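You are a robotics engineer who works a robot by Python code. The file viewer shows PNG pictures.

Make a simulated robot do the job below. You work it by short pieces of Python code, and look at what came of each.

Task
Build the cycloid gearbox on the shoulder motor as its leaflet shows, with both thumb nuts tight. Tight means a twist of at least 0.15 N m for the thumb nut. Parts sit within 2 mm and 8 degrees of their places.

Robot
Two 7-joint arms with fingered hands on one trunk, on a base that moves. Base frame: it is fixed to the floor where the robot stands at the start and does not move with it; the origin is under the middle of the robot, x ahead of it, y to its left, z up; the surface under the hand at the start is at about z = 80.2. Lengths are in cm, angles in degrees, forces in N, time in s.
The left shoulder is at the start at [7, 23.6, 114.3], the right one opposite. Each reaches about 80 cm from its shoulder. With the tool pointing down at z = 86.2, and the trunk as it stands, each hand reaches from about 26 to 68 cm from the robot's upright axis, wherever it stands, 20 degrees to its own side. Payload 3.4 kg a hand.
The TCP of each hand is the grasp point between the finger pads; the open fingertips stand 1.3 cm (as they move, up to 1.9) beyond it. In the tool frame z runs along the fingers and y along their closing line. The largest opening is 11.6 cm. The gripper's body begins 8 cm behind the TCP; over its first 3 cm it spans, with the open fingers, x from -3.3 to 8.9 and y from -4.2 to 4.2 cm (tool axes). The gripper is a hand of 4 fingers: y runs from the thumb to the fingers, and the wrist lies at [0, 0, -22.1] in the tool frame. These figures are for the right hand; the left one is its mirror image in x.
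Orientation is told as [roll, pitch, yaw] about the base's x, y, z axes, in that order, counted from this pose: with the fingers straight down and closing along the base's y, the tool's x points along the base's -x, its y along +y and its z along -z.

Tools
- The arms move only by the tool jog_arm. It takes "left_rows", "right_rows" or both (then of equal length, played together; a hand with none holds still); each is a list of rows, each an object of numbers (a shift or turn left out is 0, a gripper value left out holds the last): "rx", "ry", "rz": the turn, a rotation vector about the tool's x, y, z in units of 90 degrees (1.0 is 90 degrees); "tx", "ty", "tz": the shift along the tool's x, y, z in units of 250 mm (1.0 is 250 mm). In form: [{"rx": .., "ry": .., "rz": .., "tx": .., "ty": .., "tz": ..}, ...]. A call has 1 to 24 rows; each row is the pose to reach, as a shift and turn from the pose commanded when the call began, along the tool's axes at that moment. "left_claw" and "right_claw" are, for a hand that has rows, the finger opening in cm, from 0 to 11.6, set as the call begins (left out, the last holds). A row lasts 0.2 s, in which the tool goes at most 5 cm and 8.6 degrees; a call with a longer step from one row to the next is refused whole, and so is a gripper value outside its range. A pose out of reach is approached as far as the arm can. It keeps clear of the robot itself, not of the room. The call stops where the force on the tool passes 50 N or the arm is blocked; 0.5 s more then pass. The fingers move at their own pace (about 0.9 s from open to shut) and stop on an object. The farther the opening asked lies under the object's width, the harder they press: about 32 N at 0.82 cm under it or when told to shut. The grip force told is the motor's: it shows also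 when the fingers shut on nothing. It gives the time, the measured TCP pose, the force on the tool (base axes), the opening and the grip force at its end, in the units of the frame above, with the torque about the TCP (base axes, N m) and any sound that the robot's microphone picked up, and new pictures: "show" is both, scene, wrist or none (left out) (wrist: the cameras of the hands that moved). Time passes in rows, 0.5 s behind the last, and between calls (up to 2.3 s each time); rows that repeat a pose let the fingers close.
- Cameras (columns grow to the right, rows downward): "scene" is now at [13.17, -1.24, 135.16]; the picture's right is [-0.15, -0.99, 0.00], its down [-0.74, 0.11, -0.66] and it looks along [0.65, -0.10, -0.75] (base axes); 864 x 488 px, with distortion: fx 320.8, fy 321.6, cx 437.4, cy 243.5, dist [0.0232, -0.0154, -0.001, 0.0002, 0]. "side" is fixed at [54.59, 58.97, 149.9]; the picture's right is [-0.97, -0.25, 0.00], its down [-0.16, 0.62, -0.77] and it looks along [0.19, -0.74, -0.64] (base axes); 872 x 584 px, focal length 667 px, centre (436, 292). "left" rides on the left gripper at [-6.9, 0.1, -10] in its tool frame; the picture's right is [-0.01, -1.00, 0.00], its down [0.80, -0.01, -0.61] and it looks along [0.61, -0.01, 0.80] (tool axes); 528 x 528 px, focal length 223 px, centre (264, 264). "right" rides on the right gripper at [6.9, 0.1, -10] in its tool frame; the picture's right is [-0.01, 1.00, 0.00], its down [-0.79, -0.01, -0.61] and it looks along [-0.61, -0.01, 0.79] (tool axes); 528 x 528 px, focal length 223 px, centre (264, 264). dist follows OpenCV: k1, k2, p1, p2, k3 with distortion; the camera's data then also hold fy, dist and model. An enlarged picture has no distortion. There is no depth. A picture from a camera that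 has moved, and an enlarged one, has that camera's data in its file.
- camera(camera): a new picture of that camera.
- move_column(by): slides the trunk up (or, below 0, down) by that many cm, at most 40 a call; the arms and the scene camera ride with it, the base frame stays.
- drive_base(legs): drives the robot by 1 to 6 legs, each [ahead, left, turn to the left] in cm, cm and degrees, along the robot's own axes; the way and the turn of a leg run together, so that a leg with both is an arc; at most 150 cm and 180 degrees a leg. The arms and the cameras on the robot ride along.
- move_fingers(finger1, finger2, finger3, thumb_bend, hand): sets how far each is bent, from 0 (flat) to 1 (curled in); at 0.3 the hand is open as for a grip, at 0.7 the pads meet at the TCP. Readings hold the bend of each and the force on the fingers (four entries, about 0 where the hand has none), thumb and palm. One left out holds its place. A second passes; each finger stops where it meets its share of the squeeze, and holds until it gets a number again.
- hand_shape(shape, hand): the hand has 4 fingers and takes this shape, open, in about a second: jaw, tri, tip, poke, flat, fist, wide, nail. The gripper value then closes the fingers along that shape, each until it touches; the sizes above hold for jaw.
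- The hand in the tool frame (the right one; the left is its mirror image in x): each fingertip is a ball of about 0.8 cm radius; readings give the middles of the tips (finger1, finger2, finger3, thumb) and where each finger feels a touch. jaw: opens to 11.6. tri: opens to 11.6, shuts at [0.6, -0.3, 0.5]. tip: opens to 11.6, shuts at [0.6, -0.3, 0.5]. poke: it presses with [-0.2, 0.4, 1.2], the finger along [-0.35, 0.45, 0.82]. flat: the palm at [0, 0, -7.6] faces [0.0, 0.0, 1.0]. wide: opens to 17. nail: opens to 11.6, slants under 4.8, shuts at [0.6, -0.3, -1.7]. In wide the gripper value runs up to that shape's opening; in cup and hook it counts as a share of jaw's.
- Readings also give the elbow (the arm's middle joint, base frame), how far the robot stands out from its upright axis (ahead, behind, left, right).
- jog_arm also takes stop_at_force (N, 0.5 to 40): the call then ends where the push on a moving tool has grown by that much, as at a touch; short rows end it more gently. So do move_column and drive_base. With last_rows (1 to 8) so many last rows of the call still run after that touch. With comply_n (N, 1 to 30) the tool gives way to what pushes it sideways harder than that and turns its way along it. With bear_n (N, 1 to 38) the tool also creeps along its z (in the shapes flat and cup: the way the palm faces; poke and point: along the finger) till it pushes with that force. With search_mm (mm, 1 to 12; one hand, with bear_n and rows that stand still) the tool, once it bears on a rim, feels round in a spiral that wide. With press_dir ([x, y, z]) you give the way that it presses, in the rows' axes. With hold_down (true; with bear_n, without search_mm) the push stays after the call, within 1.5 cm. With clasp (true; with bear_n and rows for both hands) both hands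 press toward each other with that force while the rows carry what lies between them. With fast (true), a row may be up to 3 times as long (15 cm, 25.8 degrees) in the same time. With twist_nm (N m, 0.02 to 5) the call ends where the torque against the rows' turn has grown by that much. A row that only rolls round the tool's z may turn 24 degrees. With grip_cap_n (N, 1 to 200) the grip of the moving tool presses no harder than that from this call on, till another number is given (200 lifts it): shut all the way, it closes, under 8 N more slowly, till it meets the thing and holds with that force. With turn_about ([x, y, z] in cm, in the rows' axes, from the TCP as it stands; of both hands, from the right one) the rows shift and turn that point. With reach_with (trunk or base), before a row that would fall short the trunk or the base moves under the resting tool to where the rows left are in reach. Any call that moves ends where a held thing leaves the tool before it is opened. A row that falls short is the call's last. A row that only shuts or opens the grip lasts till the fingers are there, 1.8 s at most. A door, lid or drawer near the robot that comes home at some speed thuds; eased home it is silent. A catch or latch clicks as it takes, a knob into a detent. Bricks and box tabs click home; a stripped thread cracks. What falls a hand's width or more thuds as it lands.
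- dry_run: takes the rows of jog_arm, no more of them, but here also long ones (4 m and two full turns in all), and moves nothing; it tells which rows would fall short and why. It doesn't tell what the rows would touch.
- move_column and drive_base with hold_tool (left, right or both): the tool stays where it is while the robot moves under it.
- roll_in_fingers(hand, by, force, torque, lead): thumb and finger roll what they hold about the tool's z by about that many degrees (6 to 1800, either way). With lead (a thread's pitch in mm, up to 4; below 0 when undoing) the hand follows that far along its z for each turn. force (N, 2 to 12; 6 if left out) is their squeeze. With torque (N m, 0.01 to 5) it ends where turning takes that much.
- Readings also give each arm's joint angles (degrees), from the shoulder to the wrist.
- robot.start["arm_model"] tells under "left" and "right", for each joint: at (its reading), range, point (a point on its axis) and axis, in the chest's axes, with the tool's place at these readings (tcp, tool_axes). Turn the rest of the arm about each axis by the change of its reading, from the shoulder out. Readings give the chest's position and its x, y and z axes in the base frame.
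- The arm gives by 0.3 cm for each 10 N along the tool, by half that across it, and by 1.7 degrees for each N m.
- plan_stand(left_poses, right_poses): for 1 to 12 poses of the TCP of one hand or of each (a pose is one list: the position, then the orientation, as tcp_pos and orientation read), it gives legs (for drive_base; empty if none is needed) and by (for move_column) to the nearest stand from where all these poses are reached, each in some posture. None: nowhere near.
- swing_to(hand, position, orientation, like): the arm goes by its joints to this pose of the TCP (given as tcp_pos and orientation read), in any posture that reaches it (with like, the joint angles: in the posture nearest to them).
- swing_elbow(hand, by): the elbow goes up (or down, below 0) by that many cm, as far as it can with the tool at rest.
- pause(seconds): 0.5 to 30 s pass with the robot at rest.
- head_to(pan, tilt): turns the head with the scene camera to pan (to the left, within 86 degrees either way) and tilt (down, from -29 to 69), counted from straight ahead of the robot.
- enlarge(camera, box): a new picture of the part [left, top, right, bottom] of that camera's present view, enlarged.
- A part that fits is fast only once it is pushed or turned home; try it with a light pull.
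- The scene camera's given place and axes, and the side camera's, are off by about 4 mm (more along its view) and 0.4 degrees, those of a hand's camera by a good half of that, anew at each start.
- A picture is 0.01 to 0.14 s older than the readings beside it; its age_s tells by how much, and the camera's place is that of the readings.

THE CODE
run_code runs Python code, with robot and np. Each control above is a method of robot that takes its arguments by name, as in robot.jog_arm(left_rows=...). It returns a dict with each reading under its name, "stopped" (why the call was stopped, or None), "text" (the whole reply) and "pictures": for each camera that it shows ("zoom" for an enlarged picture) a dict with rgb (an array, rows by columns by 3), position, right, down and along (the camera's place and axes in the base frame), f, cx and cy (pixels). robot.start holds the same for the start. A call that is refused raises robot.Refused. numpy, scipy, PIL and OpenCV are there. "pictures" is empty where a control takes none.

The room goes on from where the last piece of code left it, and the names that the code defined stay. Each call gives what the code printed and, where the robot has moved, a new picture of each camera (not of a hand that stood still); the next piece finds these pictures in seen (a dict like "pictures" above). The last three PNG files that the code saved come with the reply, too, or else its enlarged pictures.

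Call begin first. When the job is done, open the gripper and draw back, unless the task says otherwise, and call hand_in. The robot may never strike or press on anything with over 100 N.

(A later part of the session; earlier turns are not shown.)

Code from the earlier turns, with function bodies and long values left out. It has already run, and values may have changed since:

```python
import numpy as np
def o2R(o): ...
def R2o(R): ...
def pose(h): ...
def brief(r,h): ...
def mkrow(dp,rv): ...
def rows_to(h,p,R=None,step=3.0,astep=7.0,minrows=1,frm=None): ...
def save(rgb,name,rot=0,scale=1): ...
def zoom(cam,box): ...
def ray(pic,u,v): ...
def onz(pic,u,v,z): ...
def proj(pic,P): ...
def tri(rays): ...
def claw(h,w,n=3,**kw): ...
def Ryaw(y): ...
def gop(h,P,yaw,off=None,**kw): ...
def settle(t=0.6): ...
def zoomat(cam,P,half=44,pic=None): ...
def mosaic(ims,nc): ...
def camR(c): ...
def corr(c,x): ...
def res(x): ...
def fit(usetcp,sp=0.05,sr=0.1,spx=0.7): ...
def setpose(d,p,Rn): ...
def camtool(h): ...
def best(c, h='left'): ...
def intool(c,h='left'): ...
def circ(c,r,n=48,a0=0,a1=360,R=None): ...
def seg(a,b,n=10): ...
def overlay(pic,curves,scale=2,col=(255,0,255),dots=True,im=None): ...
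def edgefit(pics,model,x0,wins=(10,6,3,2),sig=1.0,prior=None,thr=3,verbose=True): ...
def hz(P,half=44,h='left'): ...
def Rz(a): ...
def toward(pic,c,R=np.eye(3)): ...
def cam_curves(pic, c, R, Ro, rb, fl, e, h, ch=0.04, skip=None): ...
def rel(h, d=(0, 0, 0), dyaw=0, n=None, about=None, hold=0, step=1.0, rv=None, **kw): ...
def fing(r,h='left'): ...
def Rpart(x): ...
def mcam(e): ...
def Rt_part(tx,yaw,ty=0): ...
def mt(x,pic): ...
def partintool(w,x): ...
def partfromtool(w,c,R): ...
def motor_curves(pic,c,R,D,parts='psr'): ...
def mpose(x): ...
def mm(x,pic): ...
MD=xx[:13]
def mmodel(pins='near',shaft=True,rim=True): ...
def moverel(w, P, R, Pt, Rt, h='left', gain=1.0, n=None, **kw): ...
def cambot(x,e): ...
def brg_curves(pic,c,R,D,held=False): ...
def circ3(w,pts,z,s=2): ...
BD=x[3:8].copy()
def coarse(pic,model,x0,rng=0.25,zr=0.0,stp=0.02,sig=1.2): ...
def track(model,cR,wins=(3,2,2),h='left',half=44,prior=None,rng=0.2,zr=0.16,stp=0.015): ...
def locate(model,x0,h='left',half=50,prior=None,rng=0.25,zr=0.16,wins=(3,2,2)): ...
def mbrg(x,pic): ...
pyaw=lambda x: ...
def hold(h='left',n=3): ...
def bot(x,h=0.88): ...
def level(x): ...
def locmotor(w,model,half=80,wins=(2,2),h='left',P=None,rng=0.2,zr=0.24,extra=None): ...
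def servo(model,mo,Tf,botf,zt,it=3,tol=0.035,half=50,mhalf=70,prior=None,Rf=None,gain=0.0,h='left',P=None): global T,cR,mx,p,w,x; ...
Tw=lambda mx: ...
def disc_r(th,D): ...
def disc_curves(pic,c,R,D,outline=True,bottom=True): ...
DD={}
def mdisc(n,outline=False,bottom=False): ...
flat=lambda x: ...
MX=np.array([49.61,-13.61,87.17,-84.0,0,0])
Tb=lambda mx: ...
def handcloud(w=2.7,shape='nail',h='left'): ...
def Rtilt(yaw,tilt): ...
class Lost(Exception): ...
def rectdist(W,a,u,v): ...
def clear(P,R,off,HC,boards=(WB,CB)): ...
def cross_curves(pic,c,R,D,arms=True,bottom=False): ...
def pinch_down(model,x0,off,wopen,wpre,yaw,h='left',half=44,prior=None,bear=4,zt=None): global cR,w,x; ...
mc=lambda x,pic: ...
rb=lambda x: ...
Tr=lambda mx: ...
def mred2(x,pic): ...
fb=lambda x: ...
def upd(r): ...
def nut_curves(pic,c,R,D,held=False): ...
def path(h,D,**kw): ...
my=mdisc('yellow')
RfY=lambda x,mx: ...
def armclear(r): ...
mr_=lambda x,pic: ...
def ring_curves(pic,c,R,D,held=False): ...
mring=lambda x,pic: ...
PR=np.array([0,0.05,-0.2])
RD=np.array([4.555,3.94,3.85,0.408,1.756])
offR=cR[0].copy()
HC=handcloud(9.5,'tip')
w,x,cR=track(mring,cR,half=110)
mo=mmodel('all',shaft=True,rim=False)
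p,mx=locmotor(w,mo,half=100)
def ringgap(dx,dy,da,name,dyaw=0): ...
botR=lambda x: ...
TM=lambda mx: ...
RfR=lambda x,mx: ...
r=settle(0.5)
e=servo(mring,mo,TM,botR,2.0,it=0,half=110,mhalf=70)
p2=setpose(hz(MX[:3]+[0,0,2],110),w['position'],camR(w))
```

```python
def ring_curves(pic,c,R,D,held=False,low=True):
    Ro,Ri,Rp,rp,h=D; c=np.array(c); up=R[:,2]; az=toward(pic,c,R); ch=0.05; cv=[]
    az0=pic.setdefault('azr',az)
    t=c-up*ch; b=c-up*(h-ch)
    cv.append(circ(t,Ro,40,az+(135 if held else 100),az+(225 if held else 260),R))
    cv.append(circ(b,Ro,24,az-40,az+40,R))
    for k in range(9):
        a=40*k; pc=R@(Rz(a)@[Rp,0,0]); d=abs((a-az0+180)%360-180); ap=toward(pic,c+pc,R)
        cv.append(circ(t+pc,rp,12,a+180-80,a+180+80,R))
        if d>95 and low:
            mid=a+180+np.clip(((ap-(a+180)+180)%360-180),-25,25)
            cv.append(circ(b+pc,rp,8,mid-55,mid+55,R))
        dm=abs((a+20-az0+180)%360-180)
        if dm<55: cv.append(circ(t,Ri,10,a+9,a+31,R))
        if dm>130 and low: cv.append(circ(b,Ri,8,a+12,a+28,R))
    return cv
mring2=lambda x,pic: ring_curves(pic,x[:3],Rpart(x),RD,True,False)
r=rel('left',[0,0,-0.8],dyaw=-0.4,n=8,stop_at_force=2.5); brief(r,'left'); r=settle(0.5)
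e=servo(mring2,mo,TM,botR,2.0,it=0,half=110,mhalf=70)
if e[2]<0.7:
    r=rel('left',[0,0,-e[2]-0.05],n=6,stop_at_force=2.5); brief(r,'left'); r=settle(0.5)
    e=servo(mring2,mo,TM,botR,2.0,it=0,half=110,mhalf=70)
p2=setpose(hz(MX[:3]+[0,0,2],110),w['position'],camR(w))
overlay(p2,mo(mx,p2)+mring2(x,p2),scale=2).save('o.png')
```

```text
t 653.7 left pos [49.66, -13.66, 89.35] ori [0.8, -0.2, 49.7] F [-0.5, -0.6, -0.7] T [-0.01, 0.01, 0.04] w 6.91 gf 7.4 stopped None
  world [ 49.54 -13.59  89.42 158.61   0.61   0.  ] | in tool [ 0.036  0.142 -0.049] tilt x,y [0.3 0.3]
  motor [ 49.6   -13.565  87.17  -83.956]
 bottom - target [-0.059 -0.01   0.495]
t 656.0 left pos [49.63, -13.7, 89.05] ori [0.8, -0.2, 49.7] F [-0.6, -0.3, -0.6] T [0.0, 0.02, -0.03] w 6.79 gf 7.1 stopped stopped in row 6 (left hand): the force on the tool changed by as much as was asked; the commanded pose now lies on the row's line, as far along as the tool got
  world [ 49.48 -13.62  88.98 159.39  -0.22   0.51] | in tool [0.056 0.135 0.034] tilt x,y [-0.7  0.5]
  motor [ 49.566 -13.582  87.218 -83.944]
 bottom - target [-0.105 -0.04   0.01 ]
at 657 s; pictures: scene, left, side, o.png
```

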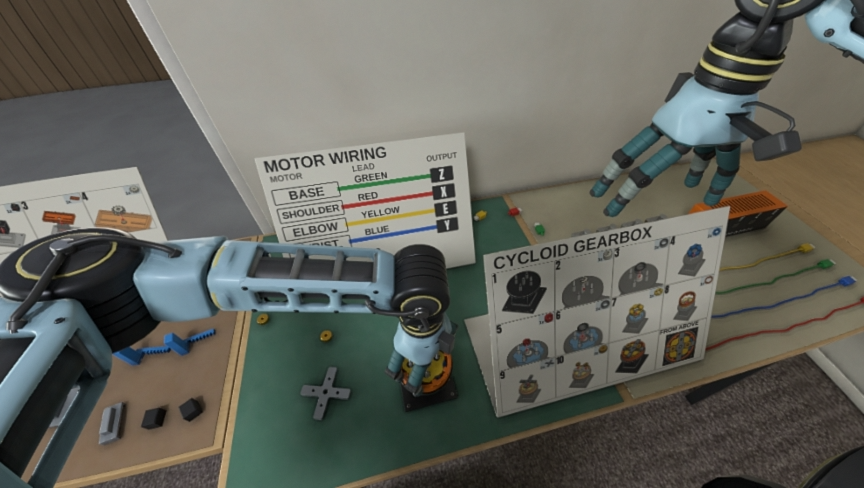

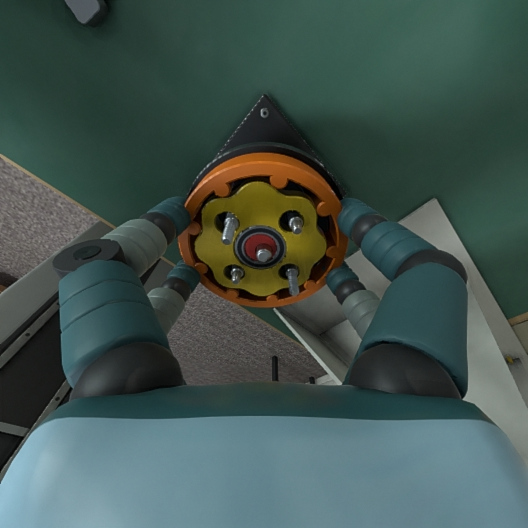

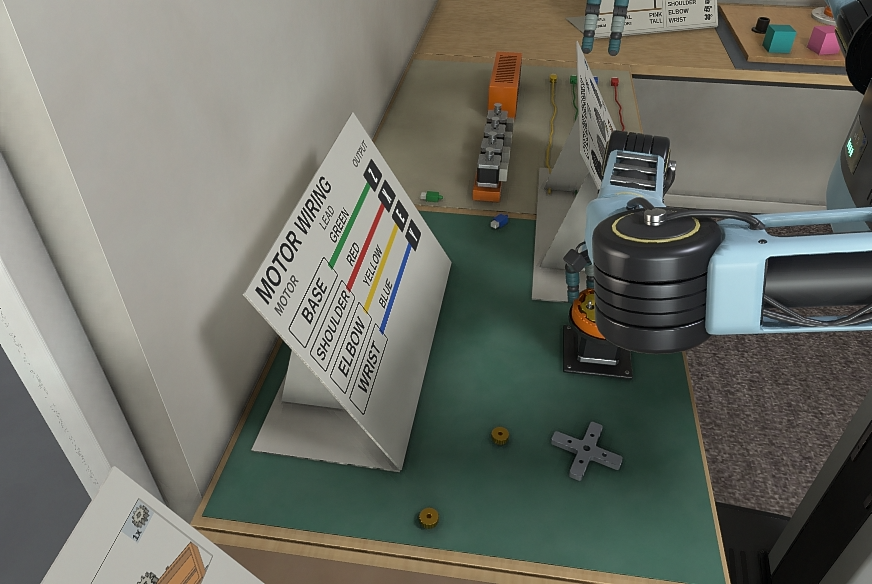

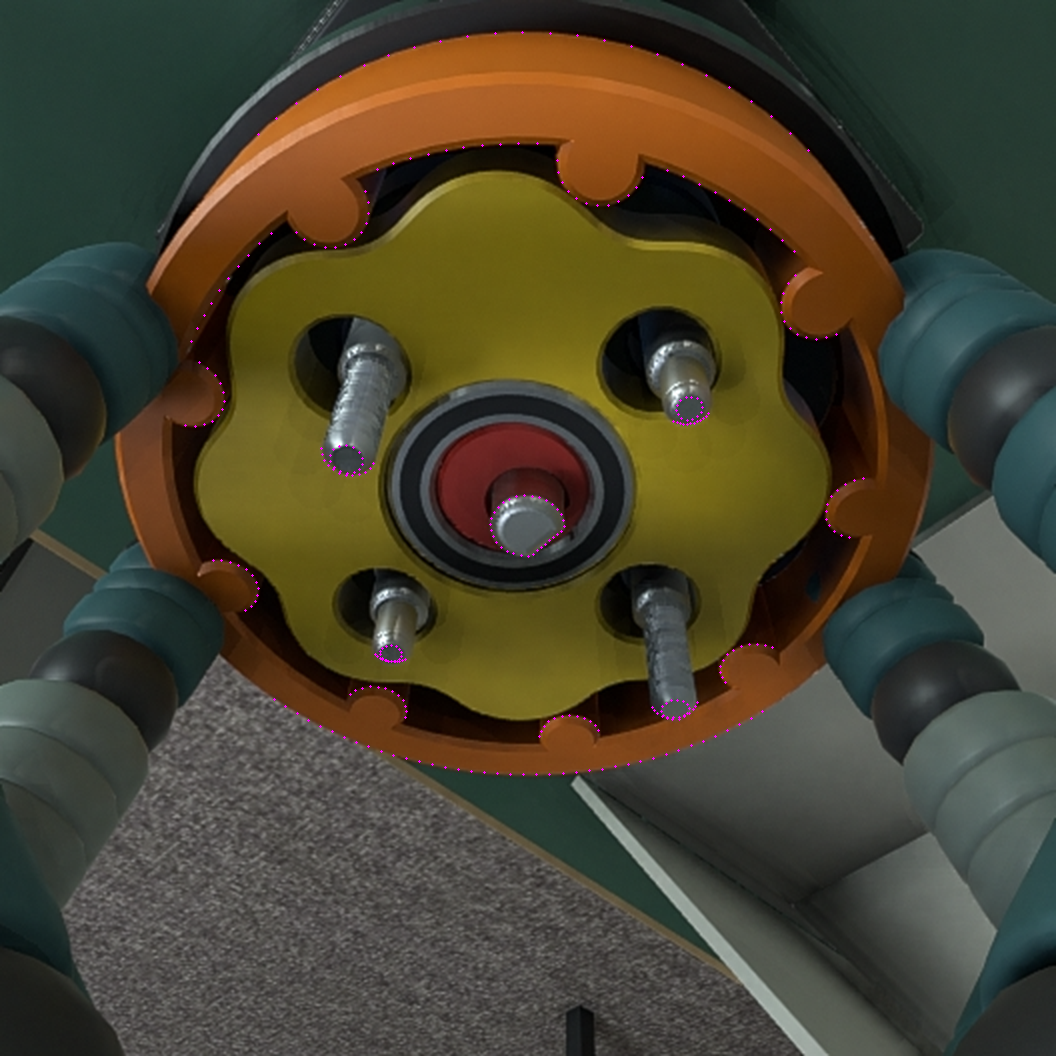

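```python
fing(r)
r=claw('left',9.4,n=4); brief(r,'left')
r=rel('left',[0,0,2.0],n=4,stop_at_force=3); r=settle(0.5)
mring3=lambda x,pic: ring_curves(pic,x[:3],Rpart(x),RD,False,False)
w,x,cR=locate(mring3,x,half=100,prior=None)
p,mx=locmotor(w,mo,half=70); print('ring',botR(x)-mx[:3], x[3]-mx[3]-240)
xy=edgefit(p,my,np.r_[Tr(mx)+[0,0,0.88],mx[3]+91,0,0],wins=(4,3,2,2)); print('yellow',bot(xy)-Tr(mx),xy[3]-mx[3]-90)
overlay(w,mo(mx,w)+mring3(x,w)+my(xy,w),scale=2).save('o.png')
```

```text
w 6.79 gf 6.8 ff [7.0, 7.1, 6.7, 0.1, 7.3, 0.0] tips [[-1.9, 4.24, 0.38], [1.98, 4.34, 0.51], [1.83, -4.2, 0.45], [-1.83, -4.11, 0.54]] touch [[-1.79, 4.16, 0.36], [1.88, 4.22, 0.53], [1.91, -3.96, 0.38], [-1.81, -3.84, 0.5]]
t 658.3 left pos [49.64, -13.68, 89.01] ori [0.8, -0.2, 49.7] F [0.8, 1.1, -0.8] T [0.0, -0.01, 0.01] w 9.44 gf 0.1 stopped None
  world [ 49.52 -13.59  88.85 159.36  -0.09   0.24] | in tool [0.096 0.178 2.015]
  motor [ 49.628 -13.572  87.125 -83.943]
ring [-0.11133178 -0.02141277 -0.02846681] 3.3026295199160245
fit [ 49.484 -13.429  88.868   6.999  -0.206   0.555] med res 0.5 n 146
yellow [-0.13096022 -0.05923269 -0.01722227] 0.9420256573039012
at 660 s; pictures: scene, left, side, o.png
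```

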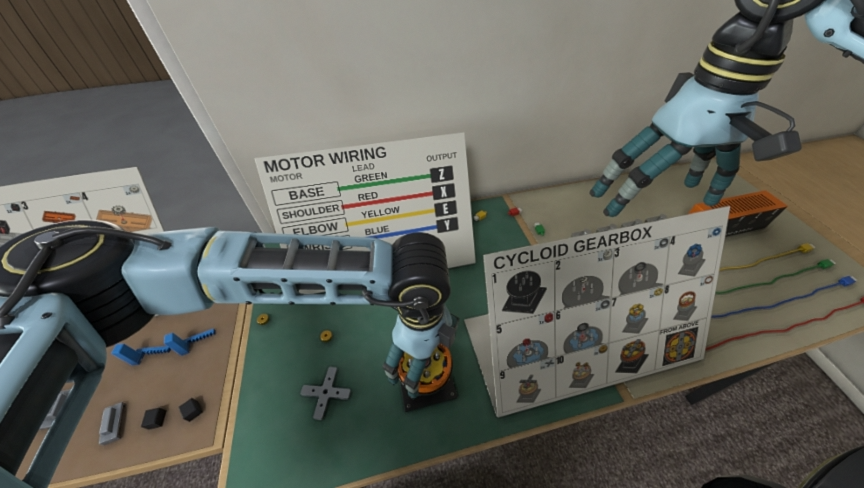

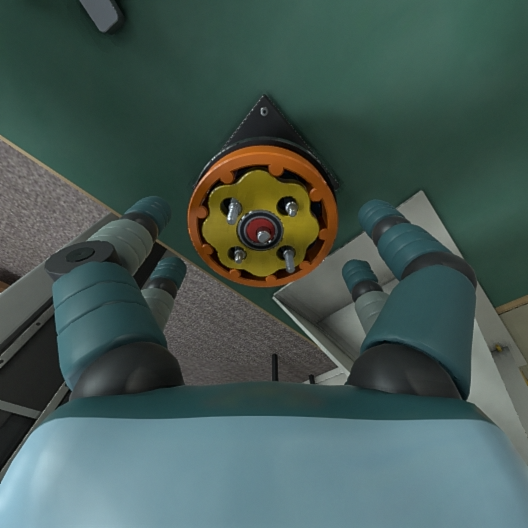

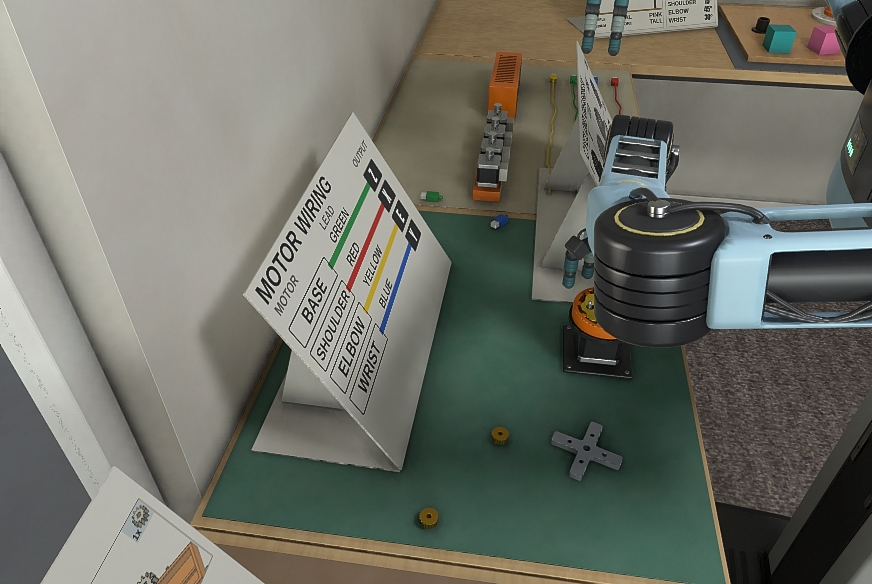

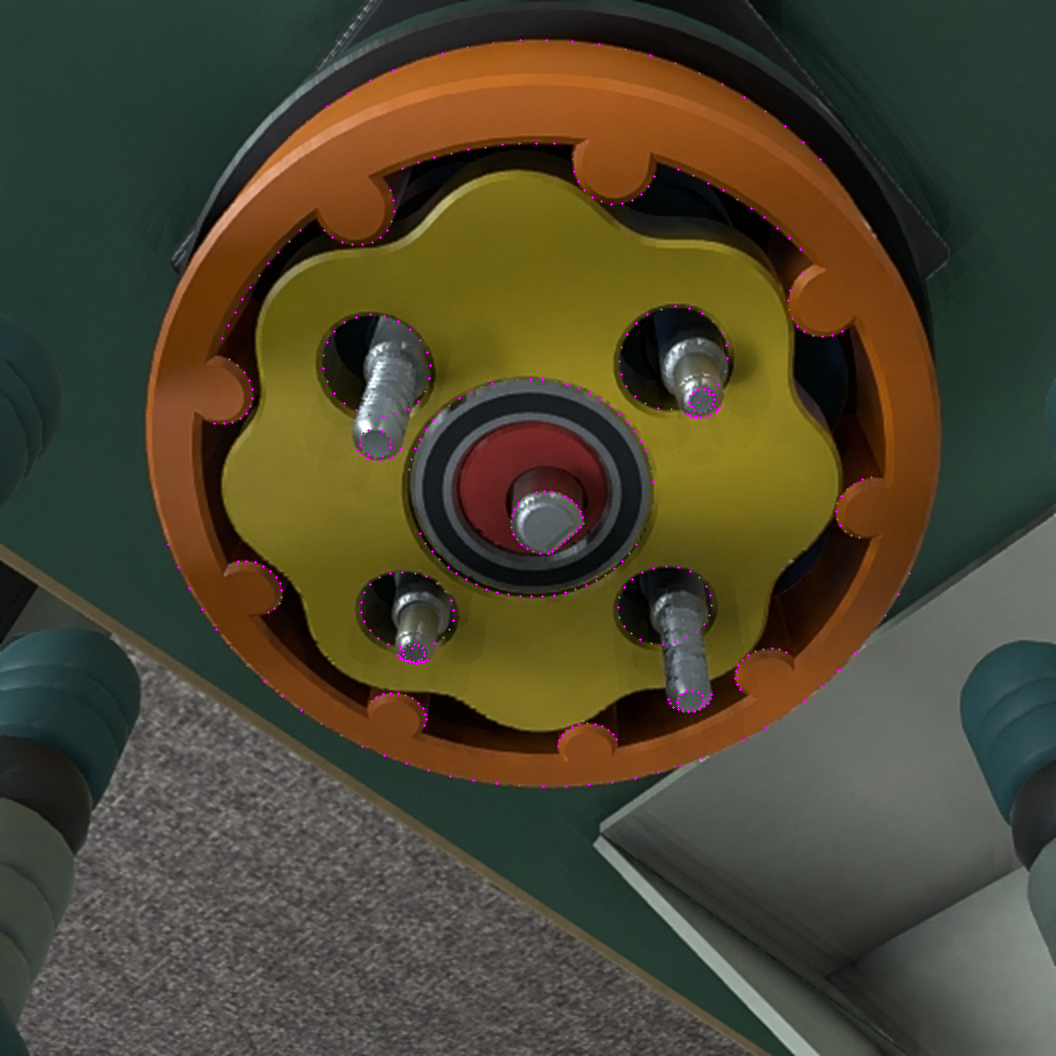

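```python
r=rel('left',[0,0,3.0],n=3); r=claw('left',4.0,n=3)
pc,Rc=camtool('left'); print(pc)
HC=handcloud(4,'tip')
offC=np.array([pc[0],pc[1],0.0])
for yw in (50,20,-10,-40,-70,-90): print(yw,[c[0] for c in clear([52,-7,95],Ryaw(yw),[0,0,0],HC)],[c[0] for c in clear([MX[0],MX[1],93],Ryaw(yw),offC,HC)])
r=gop('left',[52,-7,95],-20,off=[0,0,0],step=2,astep=8)
r=gop('left',[MX[0],MX[1],93],-90,off=offC,step=2,astep=8); r=settle(0.5)
wT=hz(MX[:3]+[0,0,2],125); print(wT['position']); save(wT['rgb'],'a.png',scale=2)
```

```text
[-6.82261134  0.12273208 -9.97307234]
50 [np.float64(21.45), np.float64(11.69)] [np.float64(27.27), np.float64(0.98)]
20 [np.float64(22.12), np.float64(10.64)] [np.float64(29.5), np.float64(4.15)]
-10 [np.float64(22.1), np.float64(10.73)] [np.float64(29.56), np.float64(7.68)]
-40 [np.float64(21.45), np.float64(10.29)] [np.float64(27.36), np.float64(8.71)]
-70 [np.float64(21.21), np.float64(7.94)] [np.float64(24.41), np.float64(8.65)]
-90 [np.float64(21.34), np.float64(8.0)] [np.float64(22.49), np.float64(8.75)]
t 665.3 left pos [51.78, -6.97, 94.89] ori [-0.3, 0.1, -20.0] F [0.5, -1.0, -0.3] T [-0.02, 0.0, -0.01] w 3.93 gf 0.1 stopped None
t 667.6 left pos [49.64, -6.86, 93.04] ori [0.1, 0.0, -90.1] F [-0.2, -0.2, 0.5] T [0.03, -0.03, -0.01] w 3.93 gf 0.2 stopped None
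[ 49.78262565 -13.66756785 103.01822052]
at 668 s; pictures: scene, left, side, a.png
```

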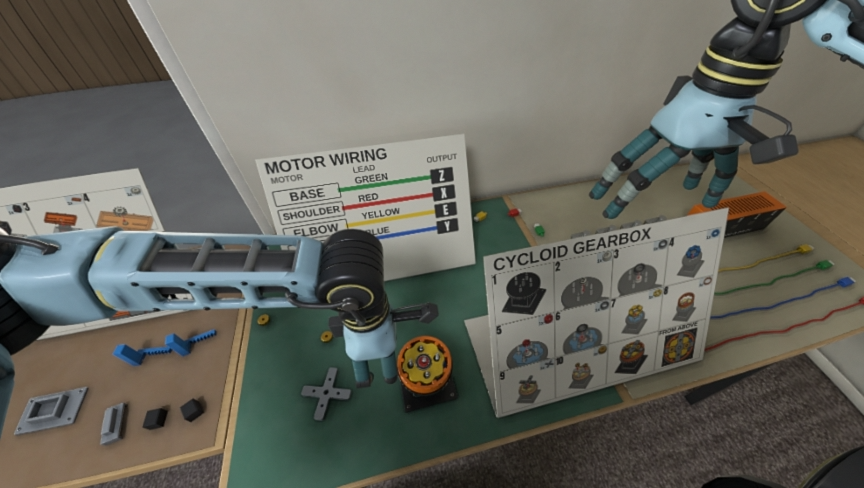

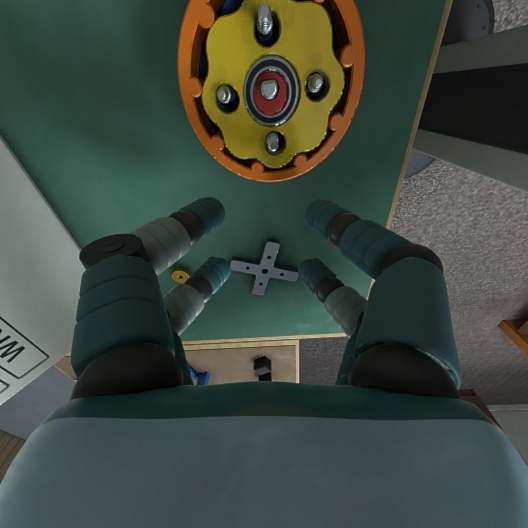

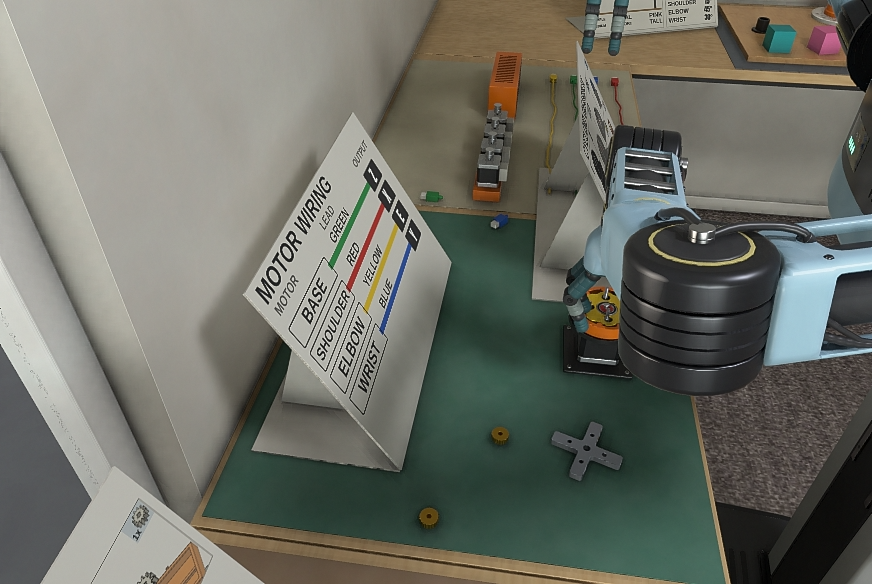

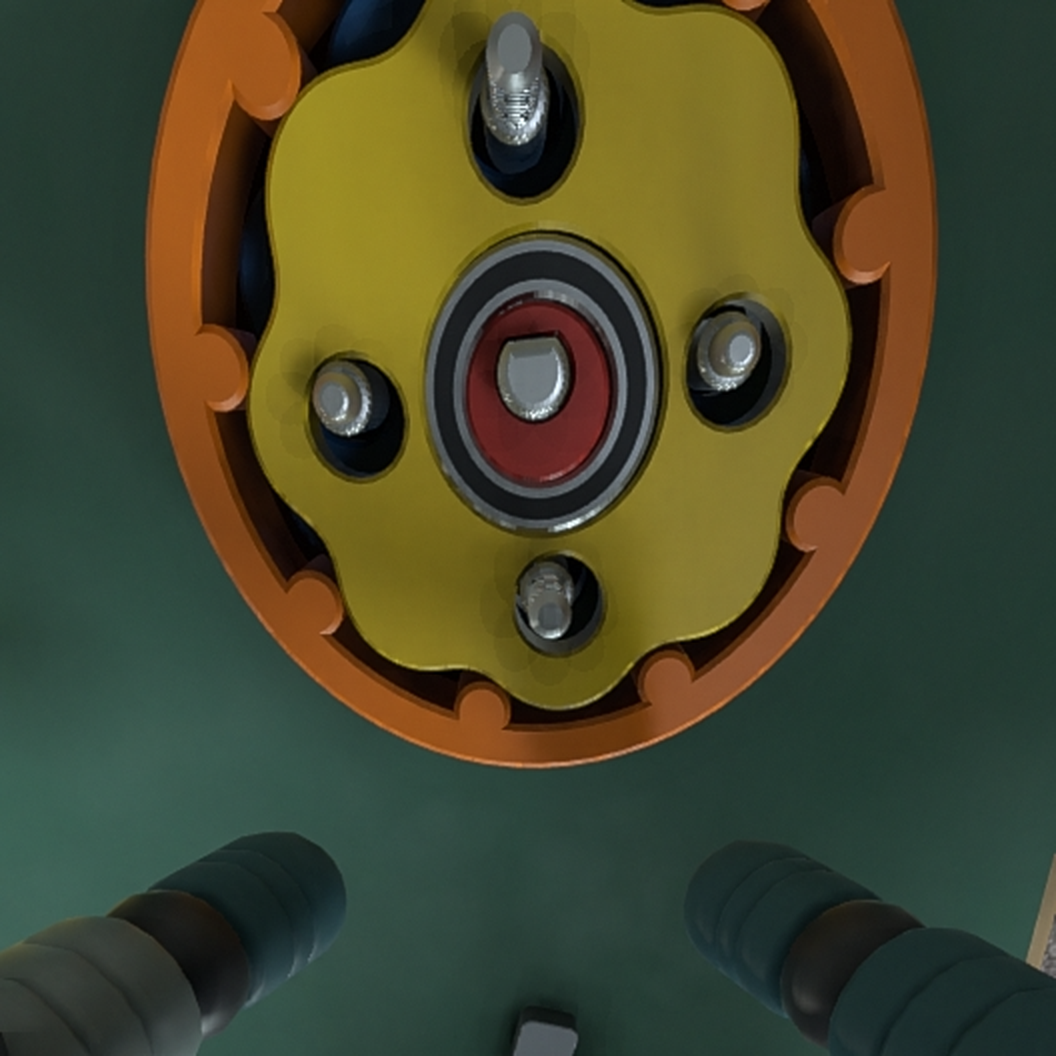

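```python
def topfit(wT,show=True):
    mp=lambda x,pic:[c for k in range(4) for c in [circ(x[:3]+Rz(x[3]+90*k)@[2.27,0,MD[1] if k%2==0 else MD[2]],MD[4] if k%2==0 else MD[12],16,0,338)]]+[circ(x[:3]+[0,0,MD[6]],MD[7]-0.08,20,x[3]+70,x[3]+290)]
    xm=coarse(wT,mp,MX[:4],0.2,0,0.02); xm=edgefit(wT,mp,xm,wins=(2,2),prior=lambda x:[(x[2]-87.2)*5])
    zt=xm[2]+1.76; Rm=Rz(xm[3]); out={}
    def one(name,f,x0,nom):
        g=lambda x,pic:f(np.r_[x[:2],zt],x[2]); 
        x=coarse(wT,lambda x,pic:f(x[:3],x[3]),np.r_[nom[:2],zt,x0],0.2,0,0.02); 
        x=edgefit(wT,g,np.r_[x[:2],x0],wins=(4,3,2,2),prior=lambda x:[(x[2]-x0)*0.05],verbose=False)
        out[name]=g(x,wT); print(name,'offset world',(x[:2]-nom[:2]).round(3),'yaw',round(x[2]-x0,2)); return x
    one('bearing',lambda c,a:[circ(c,BD[2],40),circ(c,BD[3],40)],0,Tr(xm))
    one('red',lambda c,a:[circ(c,0.77,40)],0,Tr(xm))
    th=np.arange(0,360,3.)
    one('yellow',lambda c,a:[c-[0,0,.05]+np.c_[disc_r(th,DD['yellow'])*np.cos(np.radians(th+a)),disc_r(th,DD['yellow'])*np.sin(np.radians(th+a)),0*th]],xm[3],Tr(xm))
    one('ring',lambda c,a:[circ(c-[0,0,.05],RD[0],90)]+[circ(c-[0,0,.05]+Rz(a+40*k)@[RD[2],0,0],RD[3],10,a+40*k+100,a+40*k+260) for k in range(9)],xm[3]+RYAW,xm[:3])
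    if show: overlay(wT,mp(xm,wT)+sum(out.values(),[]),scale=2).save('o.png')
    return xm
RYAW=2.0
xm=topfit(wT)
```

```text
fit [ 49.588 -13.71   87.224 -83.748] med res 0.76 n 82
bearing offset world [-0.059 -0.083] yaw 0.0
red offset world [0.039 0.174] yaw 0.0
yellow offset world [-0.101 -0.099] yaw 0.88
ring offset world [-0.085 -0.063] yaw 1.13
at 668 s; pictures: o.png
```

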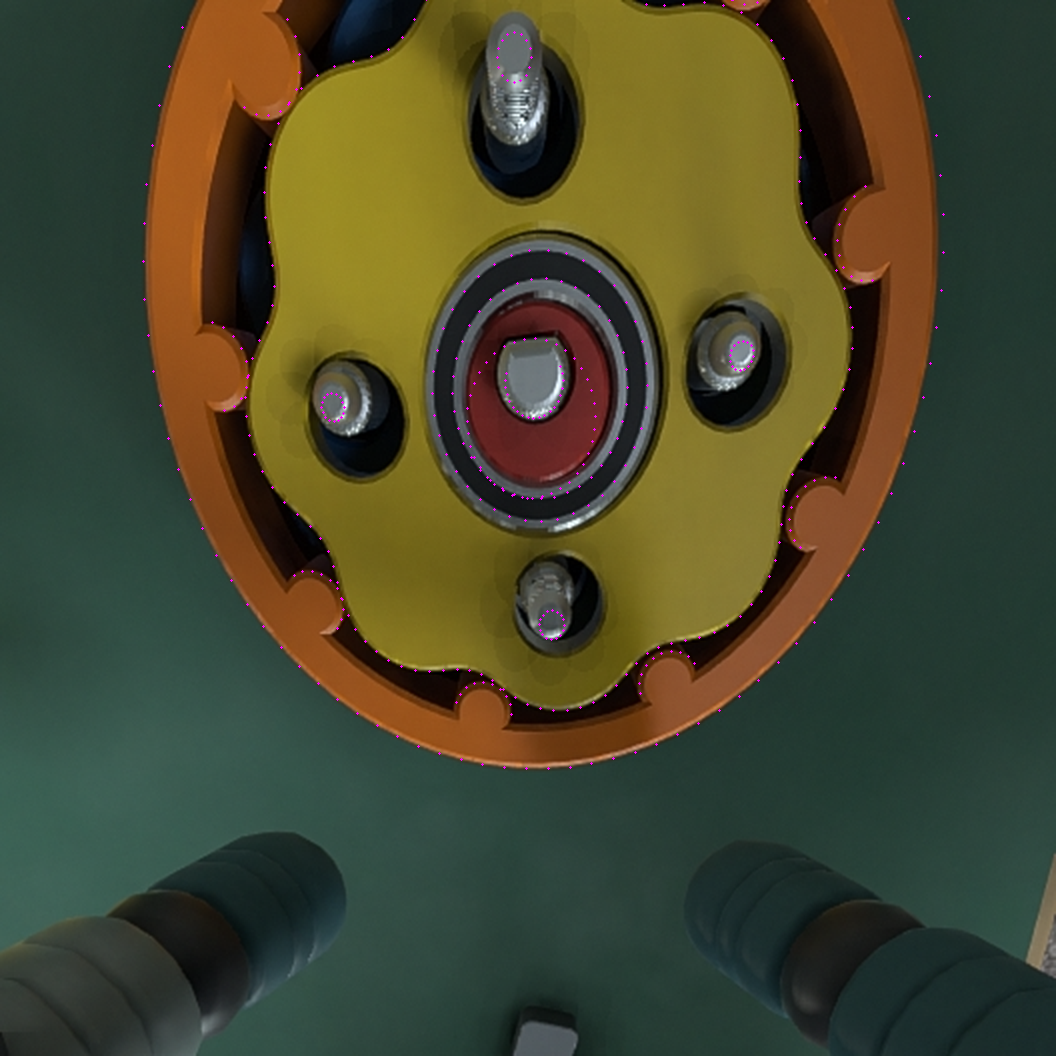

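```python
r=gop('left',[52,-7,95],-20,off=[0,0,0],step=2,astep=8)
r=gop('left',[49.55,-13.6,94],50,off=PR,step=2,astep=8); r=claw('left',9.6,n=3)
r=gop('left',[49.55,-13.62,90.2],50,off=PR,step=1.5,stop_at_force=3); r=settle(0.5)
RS=np.array([49.52,-13.62,88.93,159.3,0,0])
w,x,cR=locate(mring3,RS,half=105,prior=flat)
d=w['tR']@(cR[0]-np.array([0.05,0.1,-0.1])); r=rel('left',d,n=5,stop_at_force=2); r=claw('left',8.8,n=2); r=settle(0.5); brief(r,'left'); fing(r)
w,x,cR=locate(mring3,x,half=110,prior=flat)
def stackfit(mhalf=70):
    global p,mx,xy
    p,mx=locmotor(w,mo,half=mhalf); 
    xy=edgefit(p,my,np.r_[Tr(mx)+[0,0,0.88],mx[3]+90.5,0,0],wins=(6,4,3,2,2),prior=lambda x:[x[4],x[5],(x[2]-mx[2]-1.76)*10],verbose=False)
    print(' ring',(botR(x)-mx[:3]).round(3),round(x[3]-mx[3]-240,2),'| yellow',(bot(xy)-Tr(mx)).round(3),round(xy[3]-mx[3]-90,2))
stackfit()
overlay(w,mo(mx,w)+mring3(x,w)+my(xy,w),scale=2).save('o.png')
```

```text
t 670.3 left pos [52.08, -6.97, 94.94] ori [0.2, 0.1, -20.2] F [0.5, 0.3, -0.3] T [-0.01, 0.02, 0.0] w 3.93 gf 0.0 stopped None
t 672.5 left pos [49.41, -13.58, 93.77] ori [-0.3, 0.2, 50.2] F [-0.5, -0.7, -0.5] T [0.0, 0.01, -0.01] w 3.93 gf 0.0 stopped None
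t 675.7 left pos [49.57, -13.63, 90.0] ori [0.2, -0.2, 50.1] F [0.2, -0.2, 0.4] T [-0.02, 0.01, -0.01] w 9.67 gf 0.0 stopped None
  world [ 49.5  -13.65  88.9  159.38  -0.02   0.26] | in tool [0.096 0.049 1.157]
t 679.5 left pos [49.69, -13.88, 88.85] ori [0.2, -0.2, 50.1] F [0.6, -1.0, 0.3] T [0.0, 0.0, 0.01] w 8.7 gf 0.1 stopped None
 w 8.7 gf 0.1 ff [0.0, 0.0, 0.0, 0.1, 0.0, 0.1] tips [[-1.82, 5.25, 0.56], [1.86, 5.22, 0.5], [1.93, -5.18, 0.41], [-1.89, -5.19, 0.39]] touch None
  world [ 49.65 -13.75  88.93 159.67  -0.11   0.19] | in tool [-0.039  0.17  -0.07 ]
  motor [ 49.653 -13.639  87.195 -83.926]
 ring [-0.012 -0.118 -0.022] 3.59 | yellow [-0.083 -0.081 -0.046] 0.45
at 680 s; pictures: scene, left, side, o.png
```

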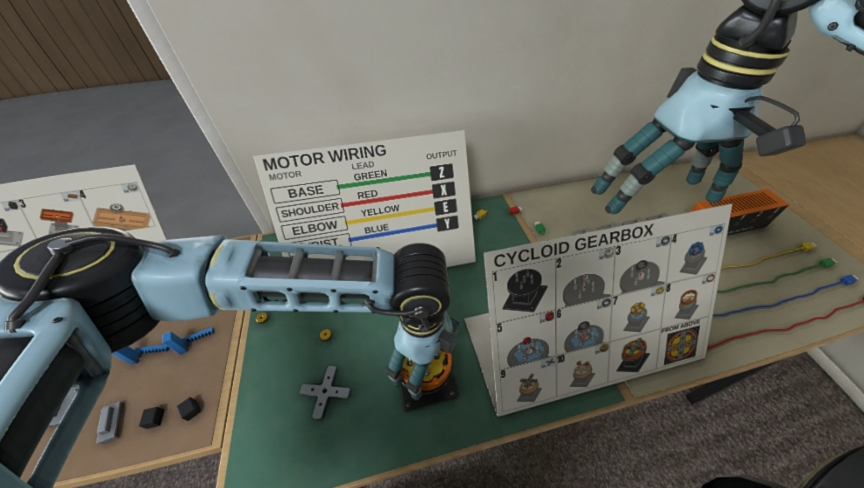

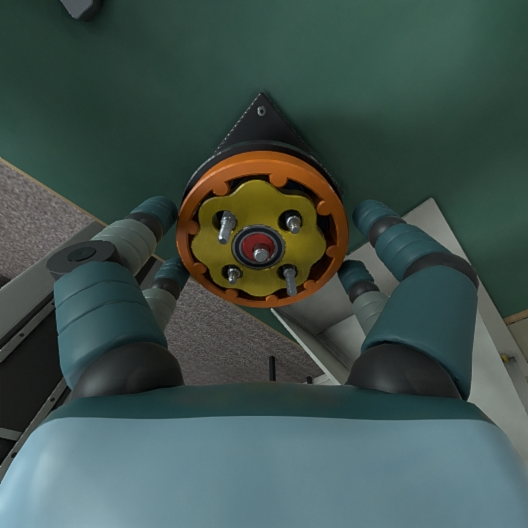

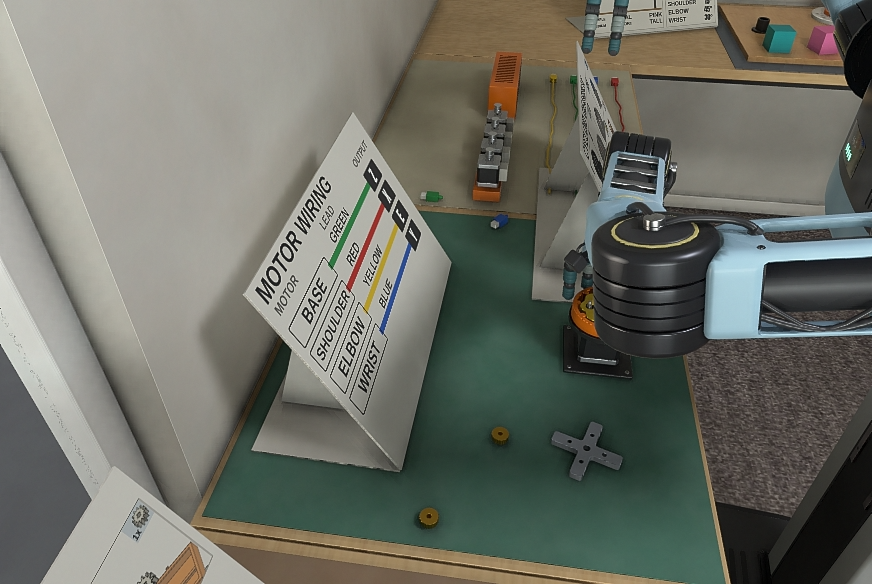

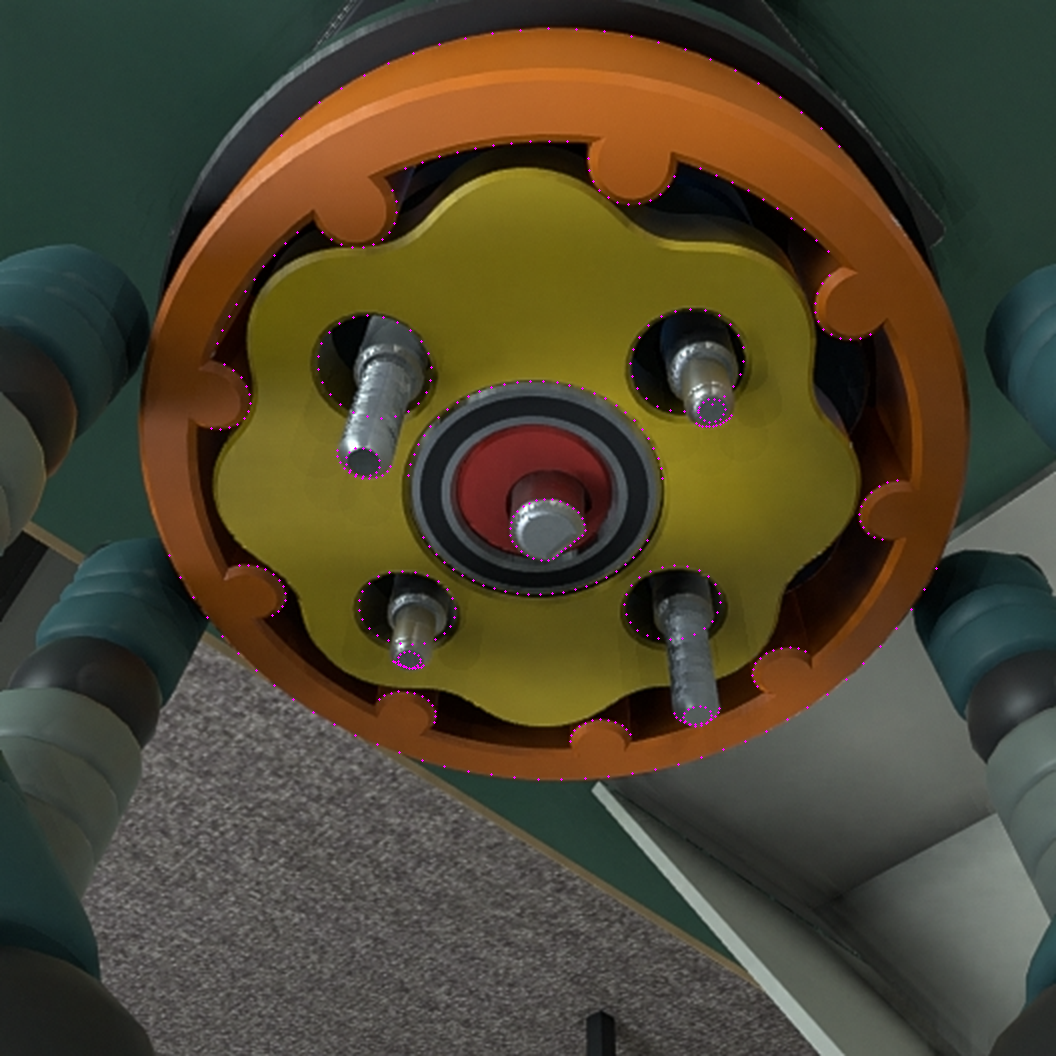

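```python
r=rel('left',[0.0,0.15,0],n=1)
r=claw('left',0,n=8,grip_cap_n=2.5); brief(r,'left'); fing(r)
w,x,cR=track(mring2,cR,half=110); stackfit()
er=botR(x)-mx[:3]; ey=bot(xy)-Tr(mx)
r=rel('left',[-er[0]-ey[0]*0.6,-er[1]-ey[1]*0.6,0],dyaw=-(x[3]-mx[3]-240),n=4,about=cR[0],stop_at_force=3); r=settle(0.5); brief(r,'left'); fing(r)
w,x,cR=track(mring2,cR,half=110); stackfit()
overlay(w,mo(mx,w)+mring2(x,w)+my(xy,w),scale=2).save('o.png')
```

```text
t 682.2 left pos [49.76, -13.62, 88.79] ori [0.2, -0.2, 50.1] F [0.1, -0.4, 0.0] T [0.03, -0.02, 0.03] w 7.41 gf 2.8 stopped None
 w 7.41 gf 2.8 ff [1.5, 1.4, 1.8, 0.0, 1.4, 0.0] tips [[-1.86, 4.59, 0.39], [1.88, 4.76, 0.53], [1.84, -4.43, 0.53], [-1.78, -4.37, 0.52]] touch [[-1.73, 4.25, 0.39], [1.74, 4.21, 0.49], [1.68, -4.01, 0.52], [-1.78, -3.96, 0.44]]
  world [ 49.56 -13.65  88.9  159.75  -0.24   0.2 ] | in tool [ 0.073  0.147 -0.134] tilt x,y [-0.5  0.1]
  motor [ 49.592 -13.583  87.159 -83.961]
 ring [-0.036 -0.074 -0.012] 3.71 | yellow [-0.077 -0.08  -0.043] 0.58
t 684.2 left pos [49.73, -13.6, 88.89] ori [0.3, -0.2, 46.5] F [-0.3, -1.7, 1.1] T [0.0, 0.01, -0.01] w 7.1 gf 2.2 stopped None
 w 7.1 gf 2.2 ff [1.5, 1.8, 2.3, 0.1, 1.9, 0.0] tips [[-2.02, 4.52, 0.38], [1.88, 4.5, 0.45], [1.91, -4.28, 0.58], [-1.91, -4.18, 0.53]] touch [[-1.77, 4.21, 0.41], [1.65, 4.19, 0.47], [1.82, -4.0, 0.53], [-1.65, -3.98, 0.53]]
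  world [ 49.59 -13.57  88.97 157.26  -0.24   0.11] | in tool [ 0.084  0.144 -0.051] tilt x,y [-0.5  0.3]
  motor [ 49.643 -13.626  87.232 -84.044]
 ring [-0.053  0.044 -0.018] 1.31 | yellow [-0.054  0.014 -0.001] 0.17
at 684 s; pictures: scene, left, side, o.png
```

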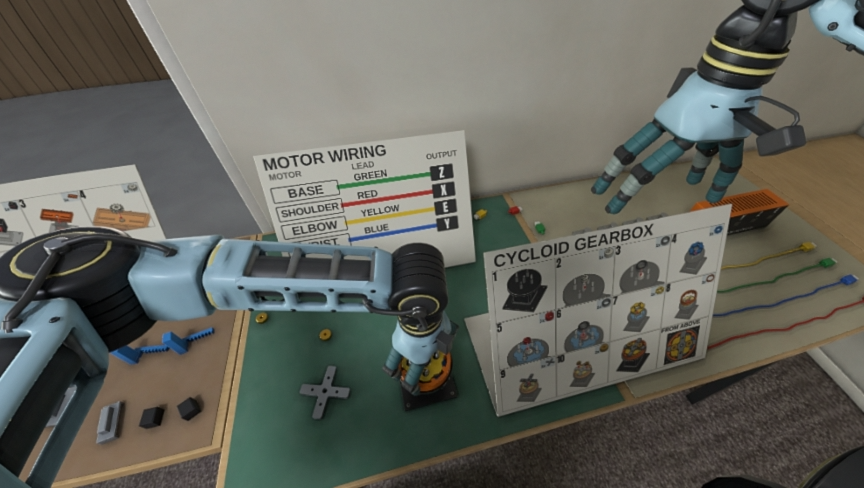

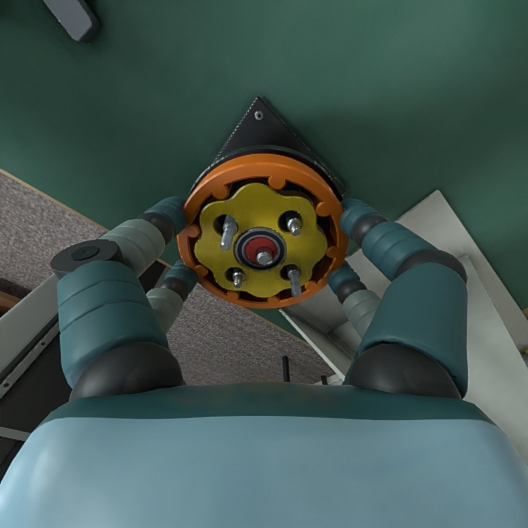

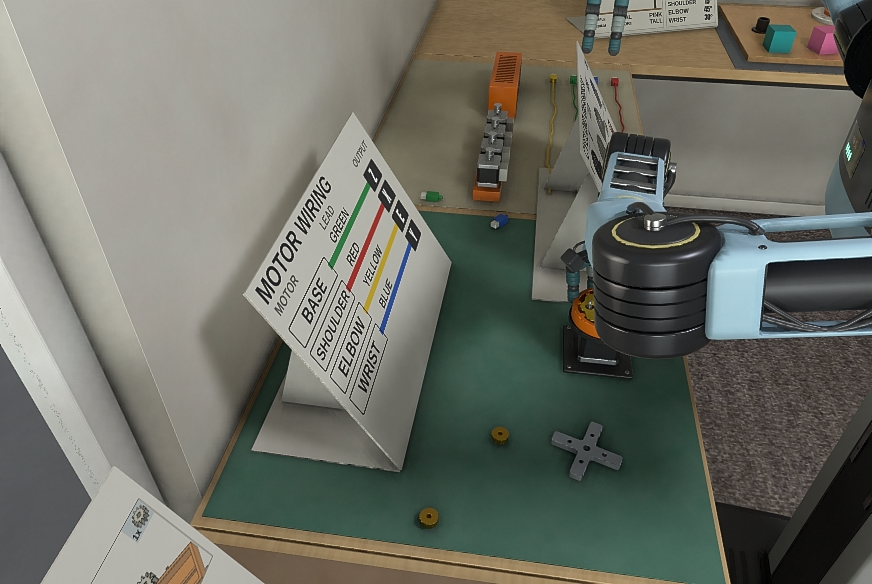

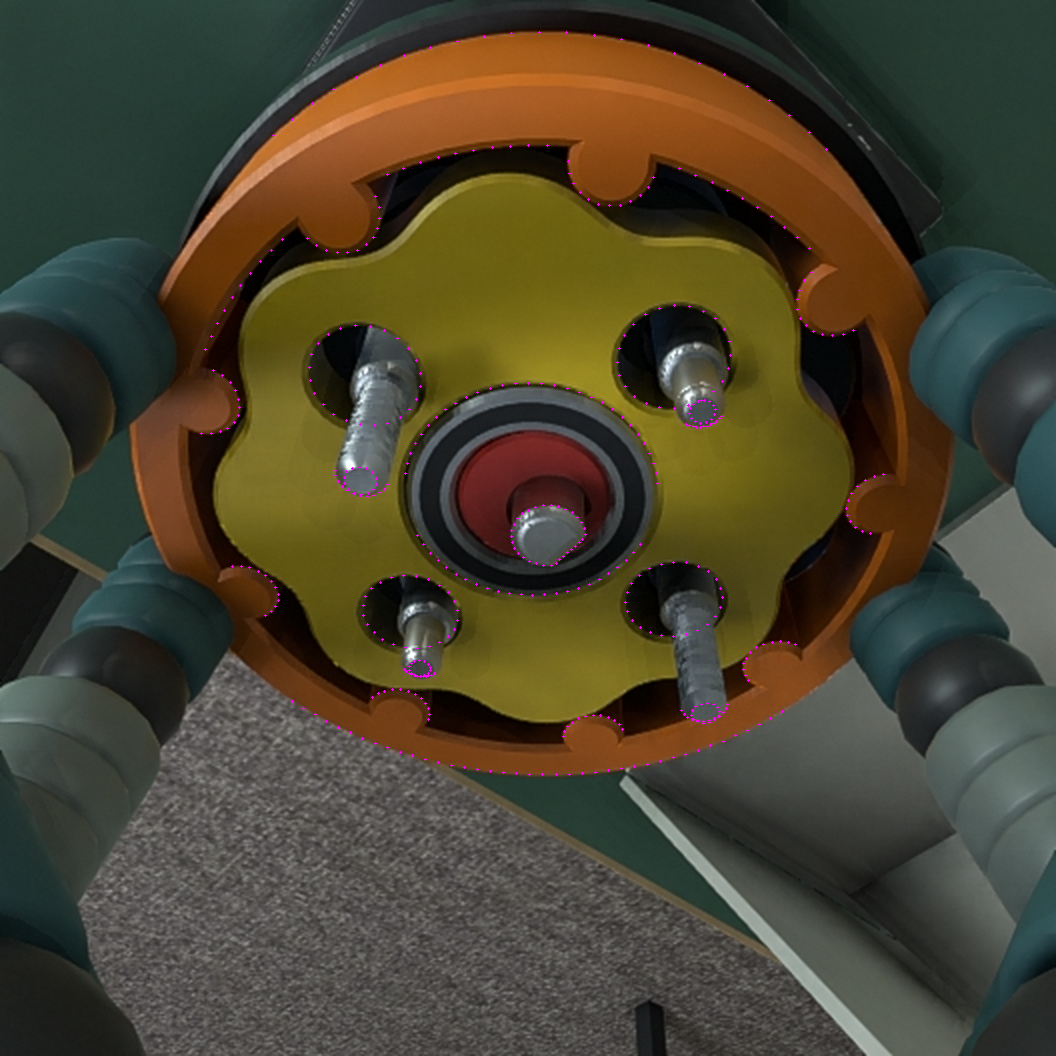

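```python
r=rel('left',[0.06,-0.03,0],dyaw=-1.3,n=2,about=cR[0],stop_at_force=3); r=settle(0.5)
w,x,cR=track(mring2,cR,half=110); stackfit()
r=claw('left',9.6,n=4); r=rel('left',[0,0,1.5],n=3,stop_at_force=3); r=settle(0.5)
w,x,cR=locate(mring3,x,half=105); stackfit()
overlay(w,mo(mx,w)+mring3(x,w)+my(xy,w),scale=2).save('o.png')
```

```text
world [ 49.65 -13.49  88.98 156.3   -0.23   0.04] | in tool [ 0.148  0.168 -0.106] tilt x,y [-0.5  0.6]
  motor [ 49.626 -13.534  87.229 -83.957]
 ring [ 0.02   0.04  -0.008] 0.26 | yellow [0.003 0.028 0.006] -0.02
  world [ 49.62 -13.56  89.04 156.18  -0.12   0.11] | in tool [0.127 0.1   1.364]
  motor [ 49.6   -13.603  87.309 -83.984]
 ring [ 0.014  0.038 -0.027] 0.17 | yellow [-0.004  0.019 -0.017] -0.05
at 689 s; pictures: scene, left, side, o.png
```

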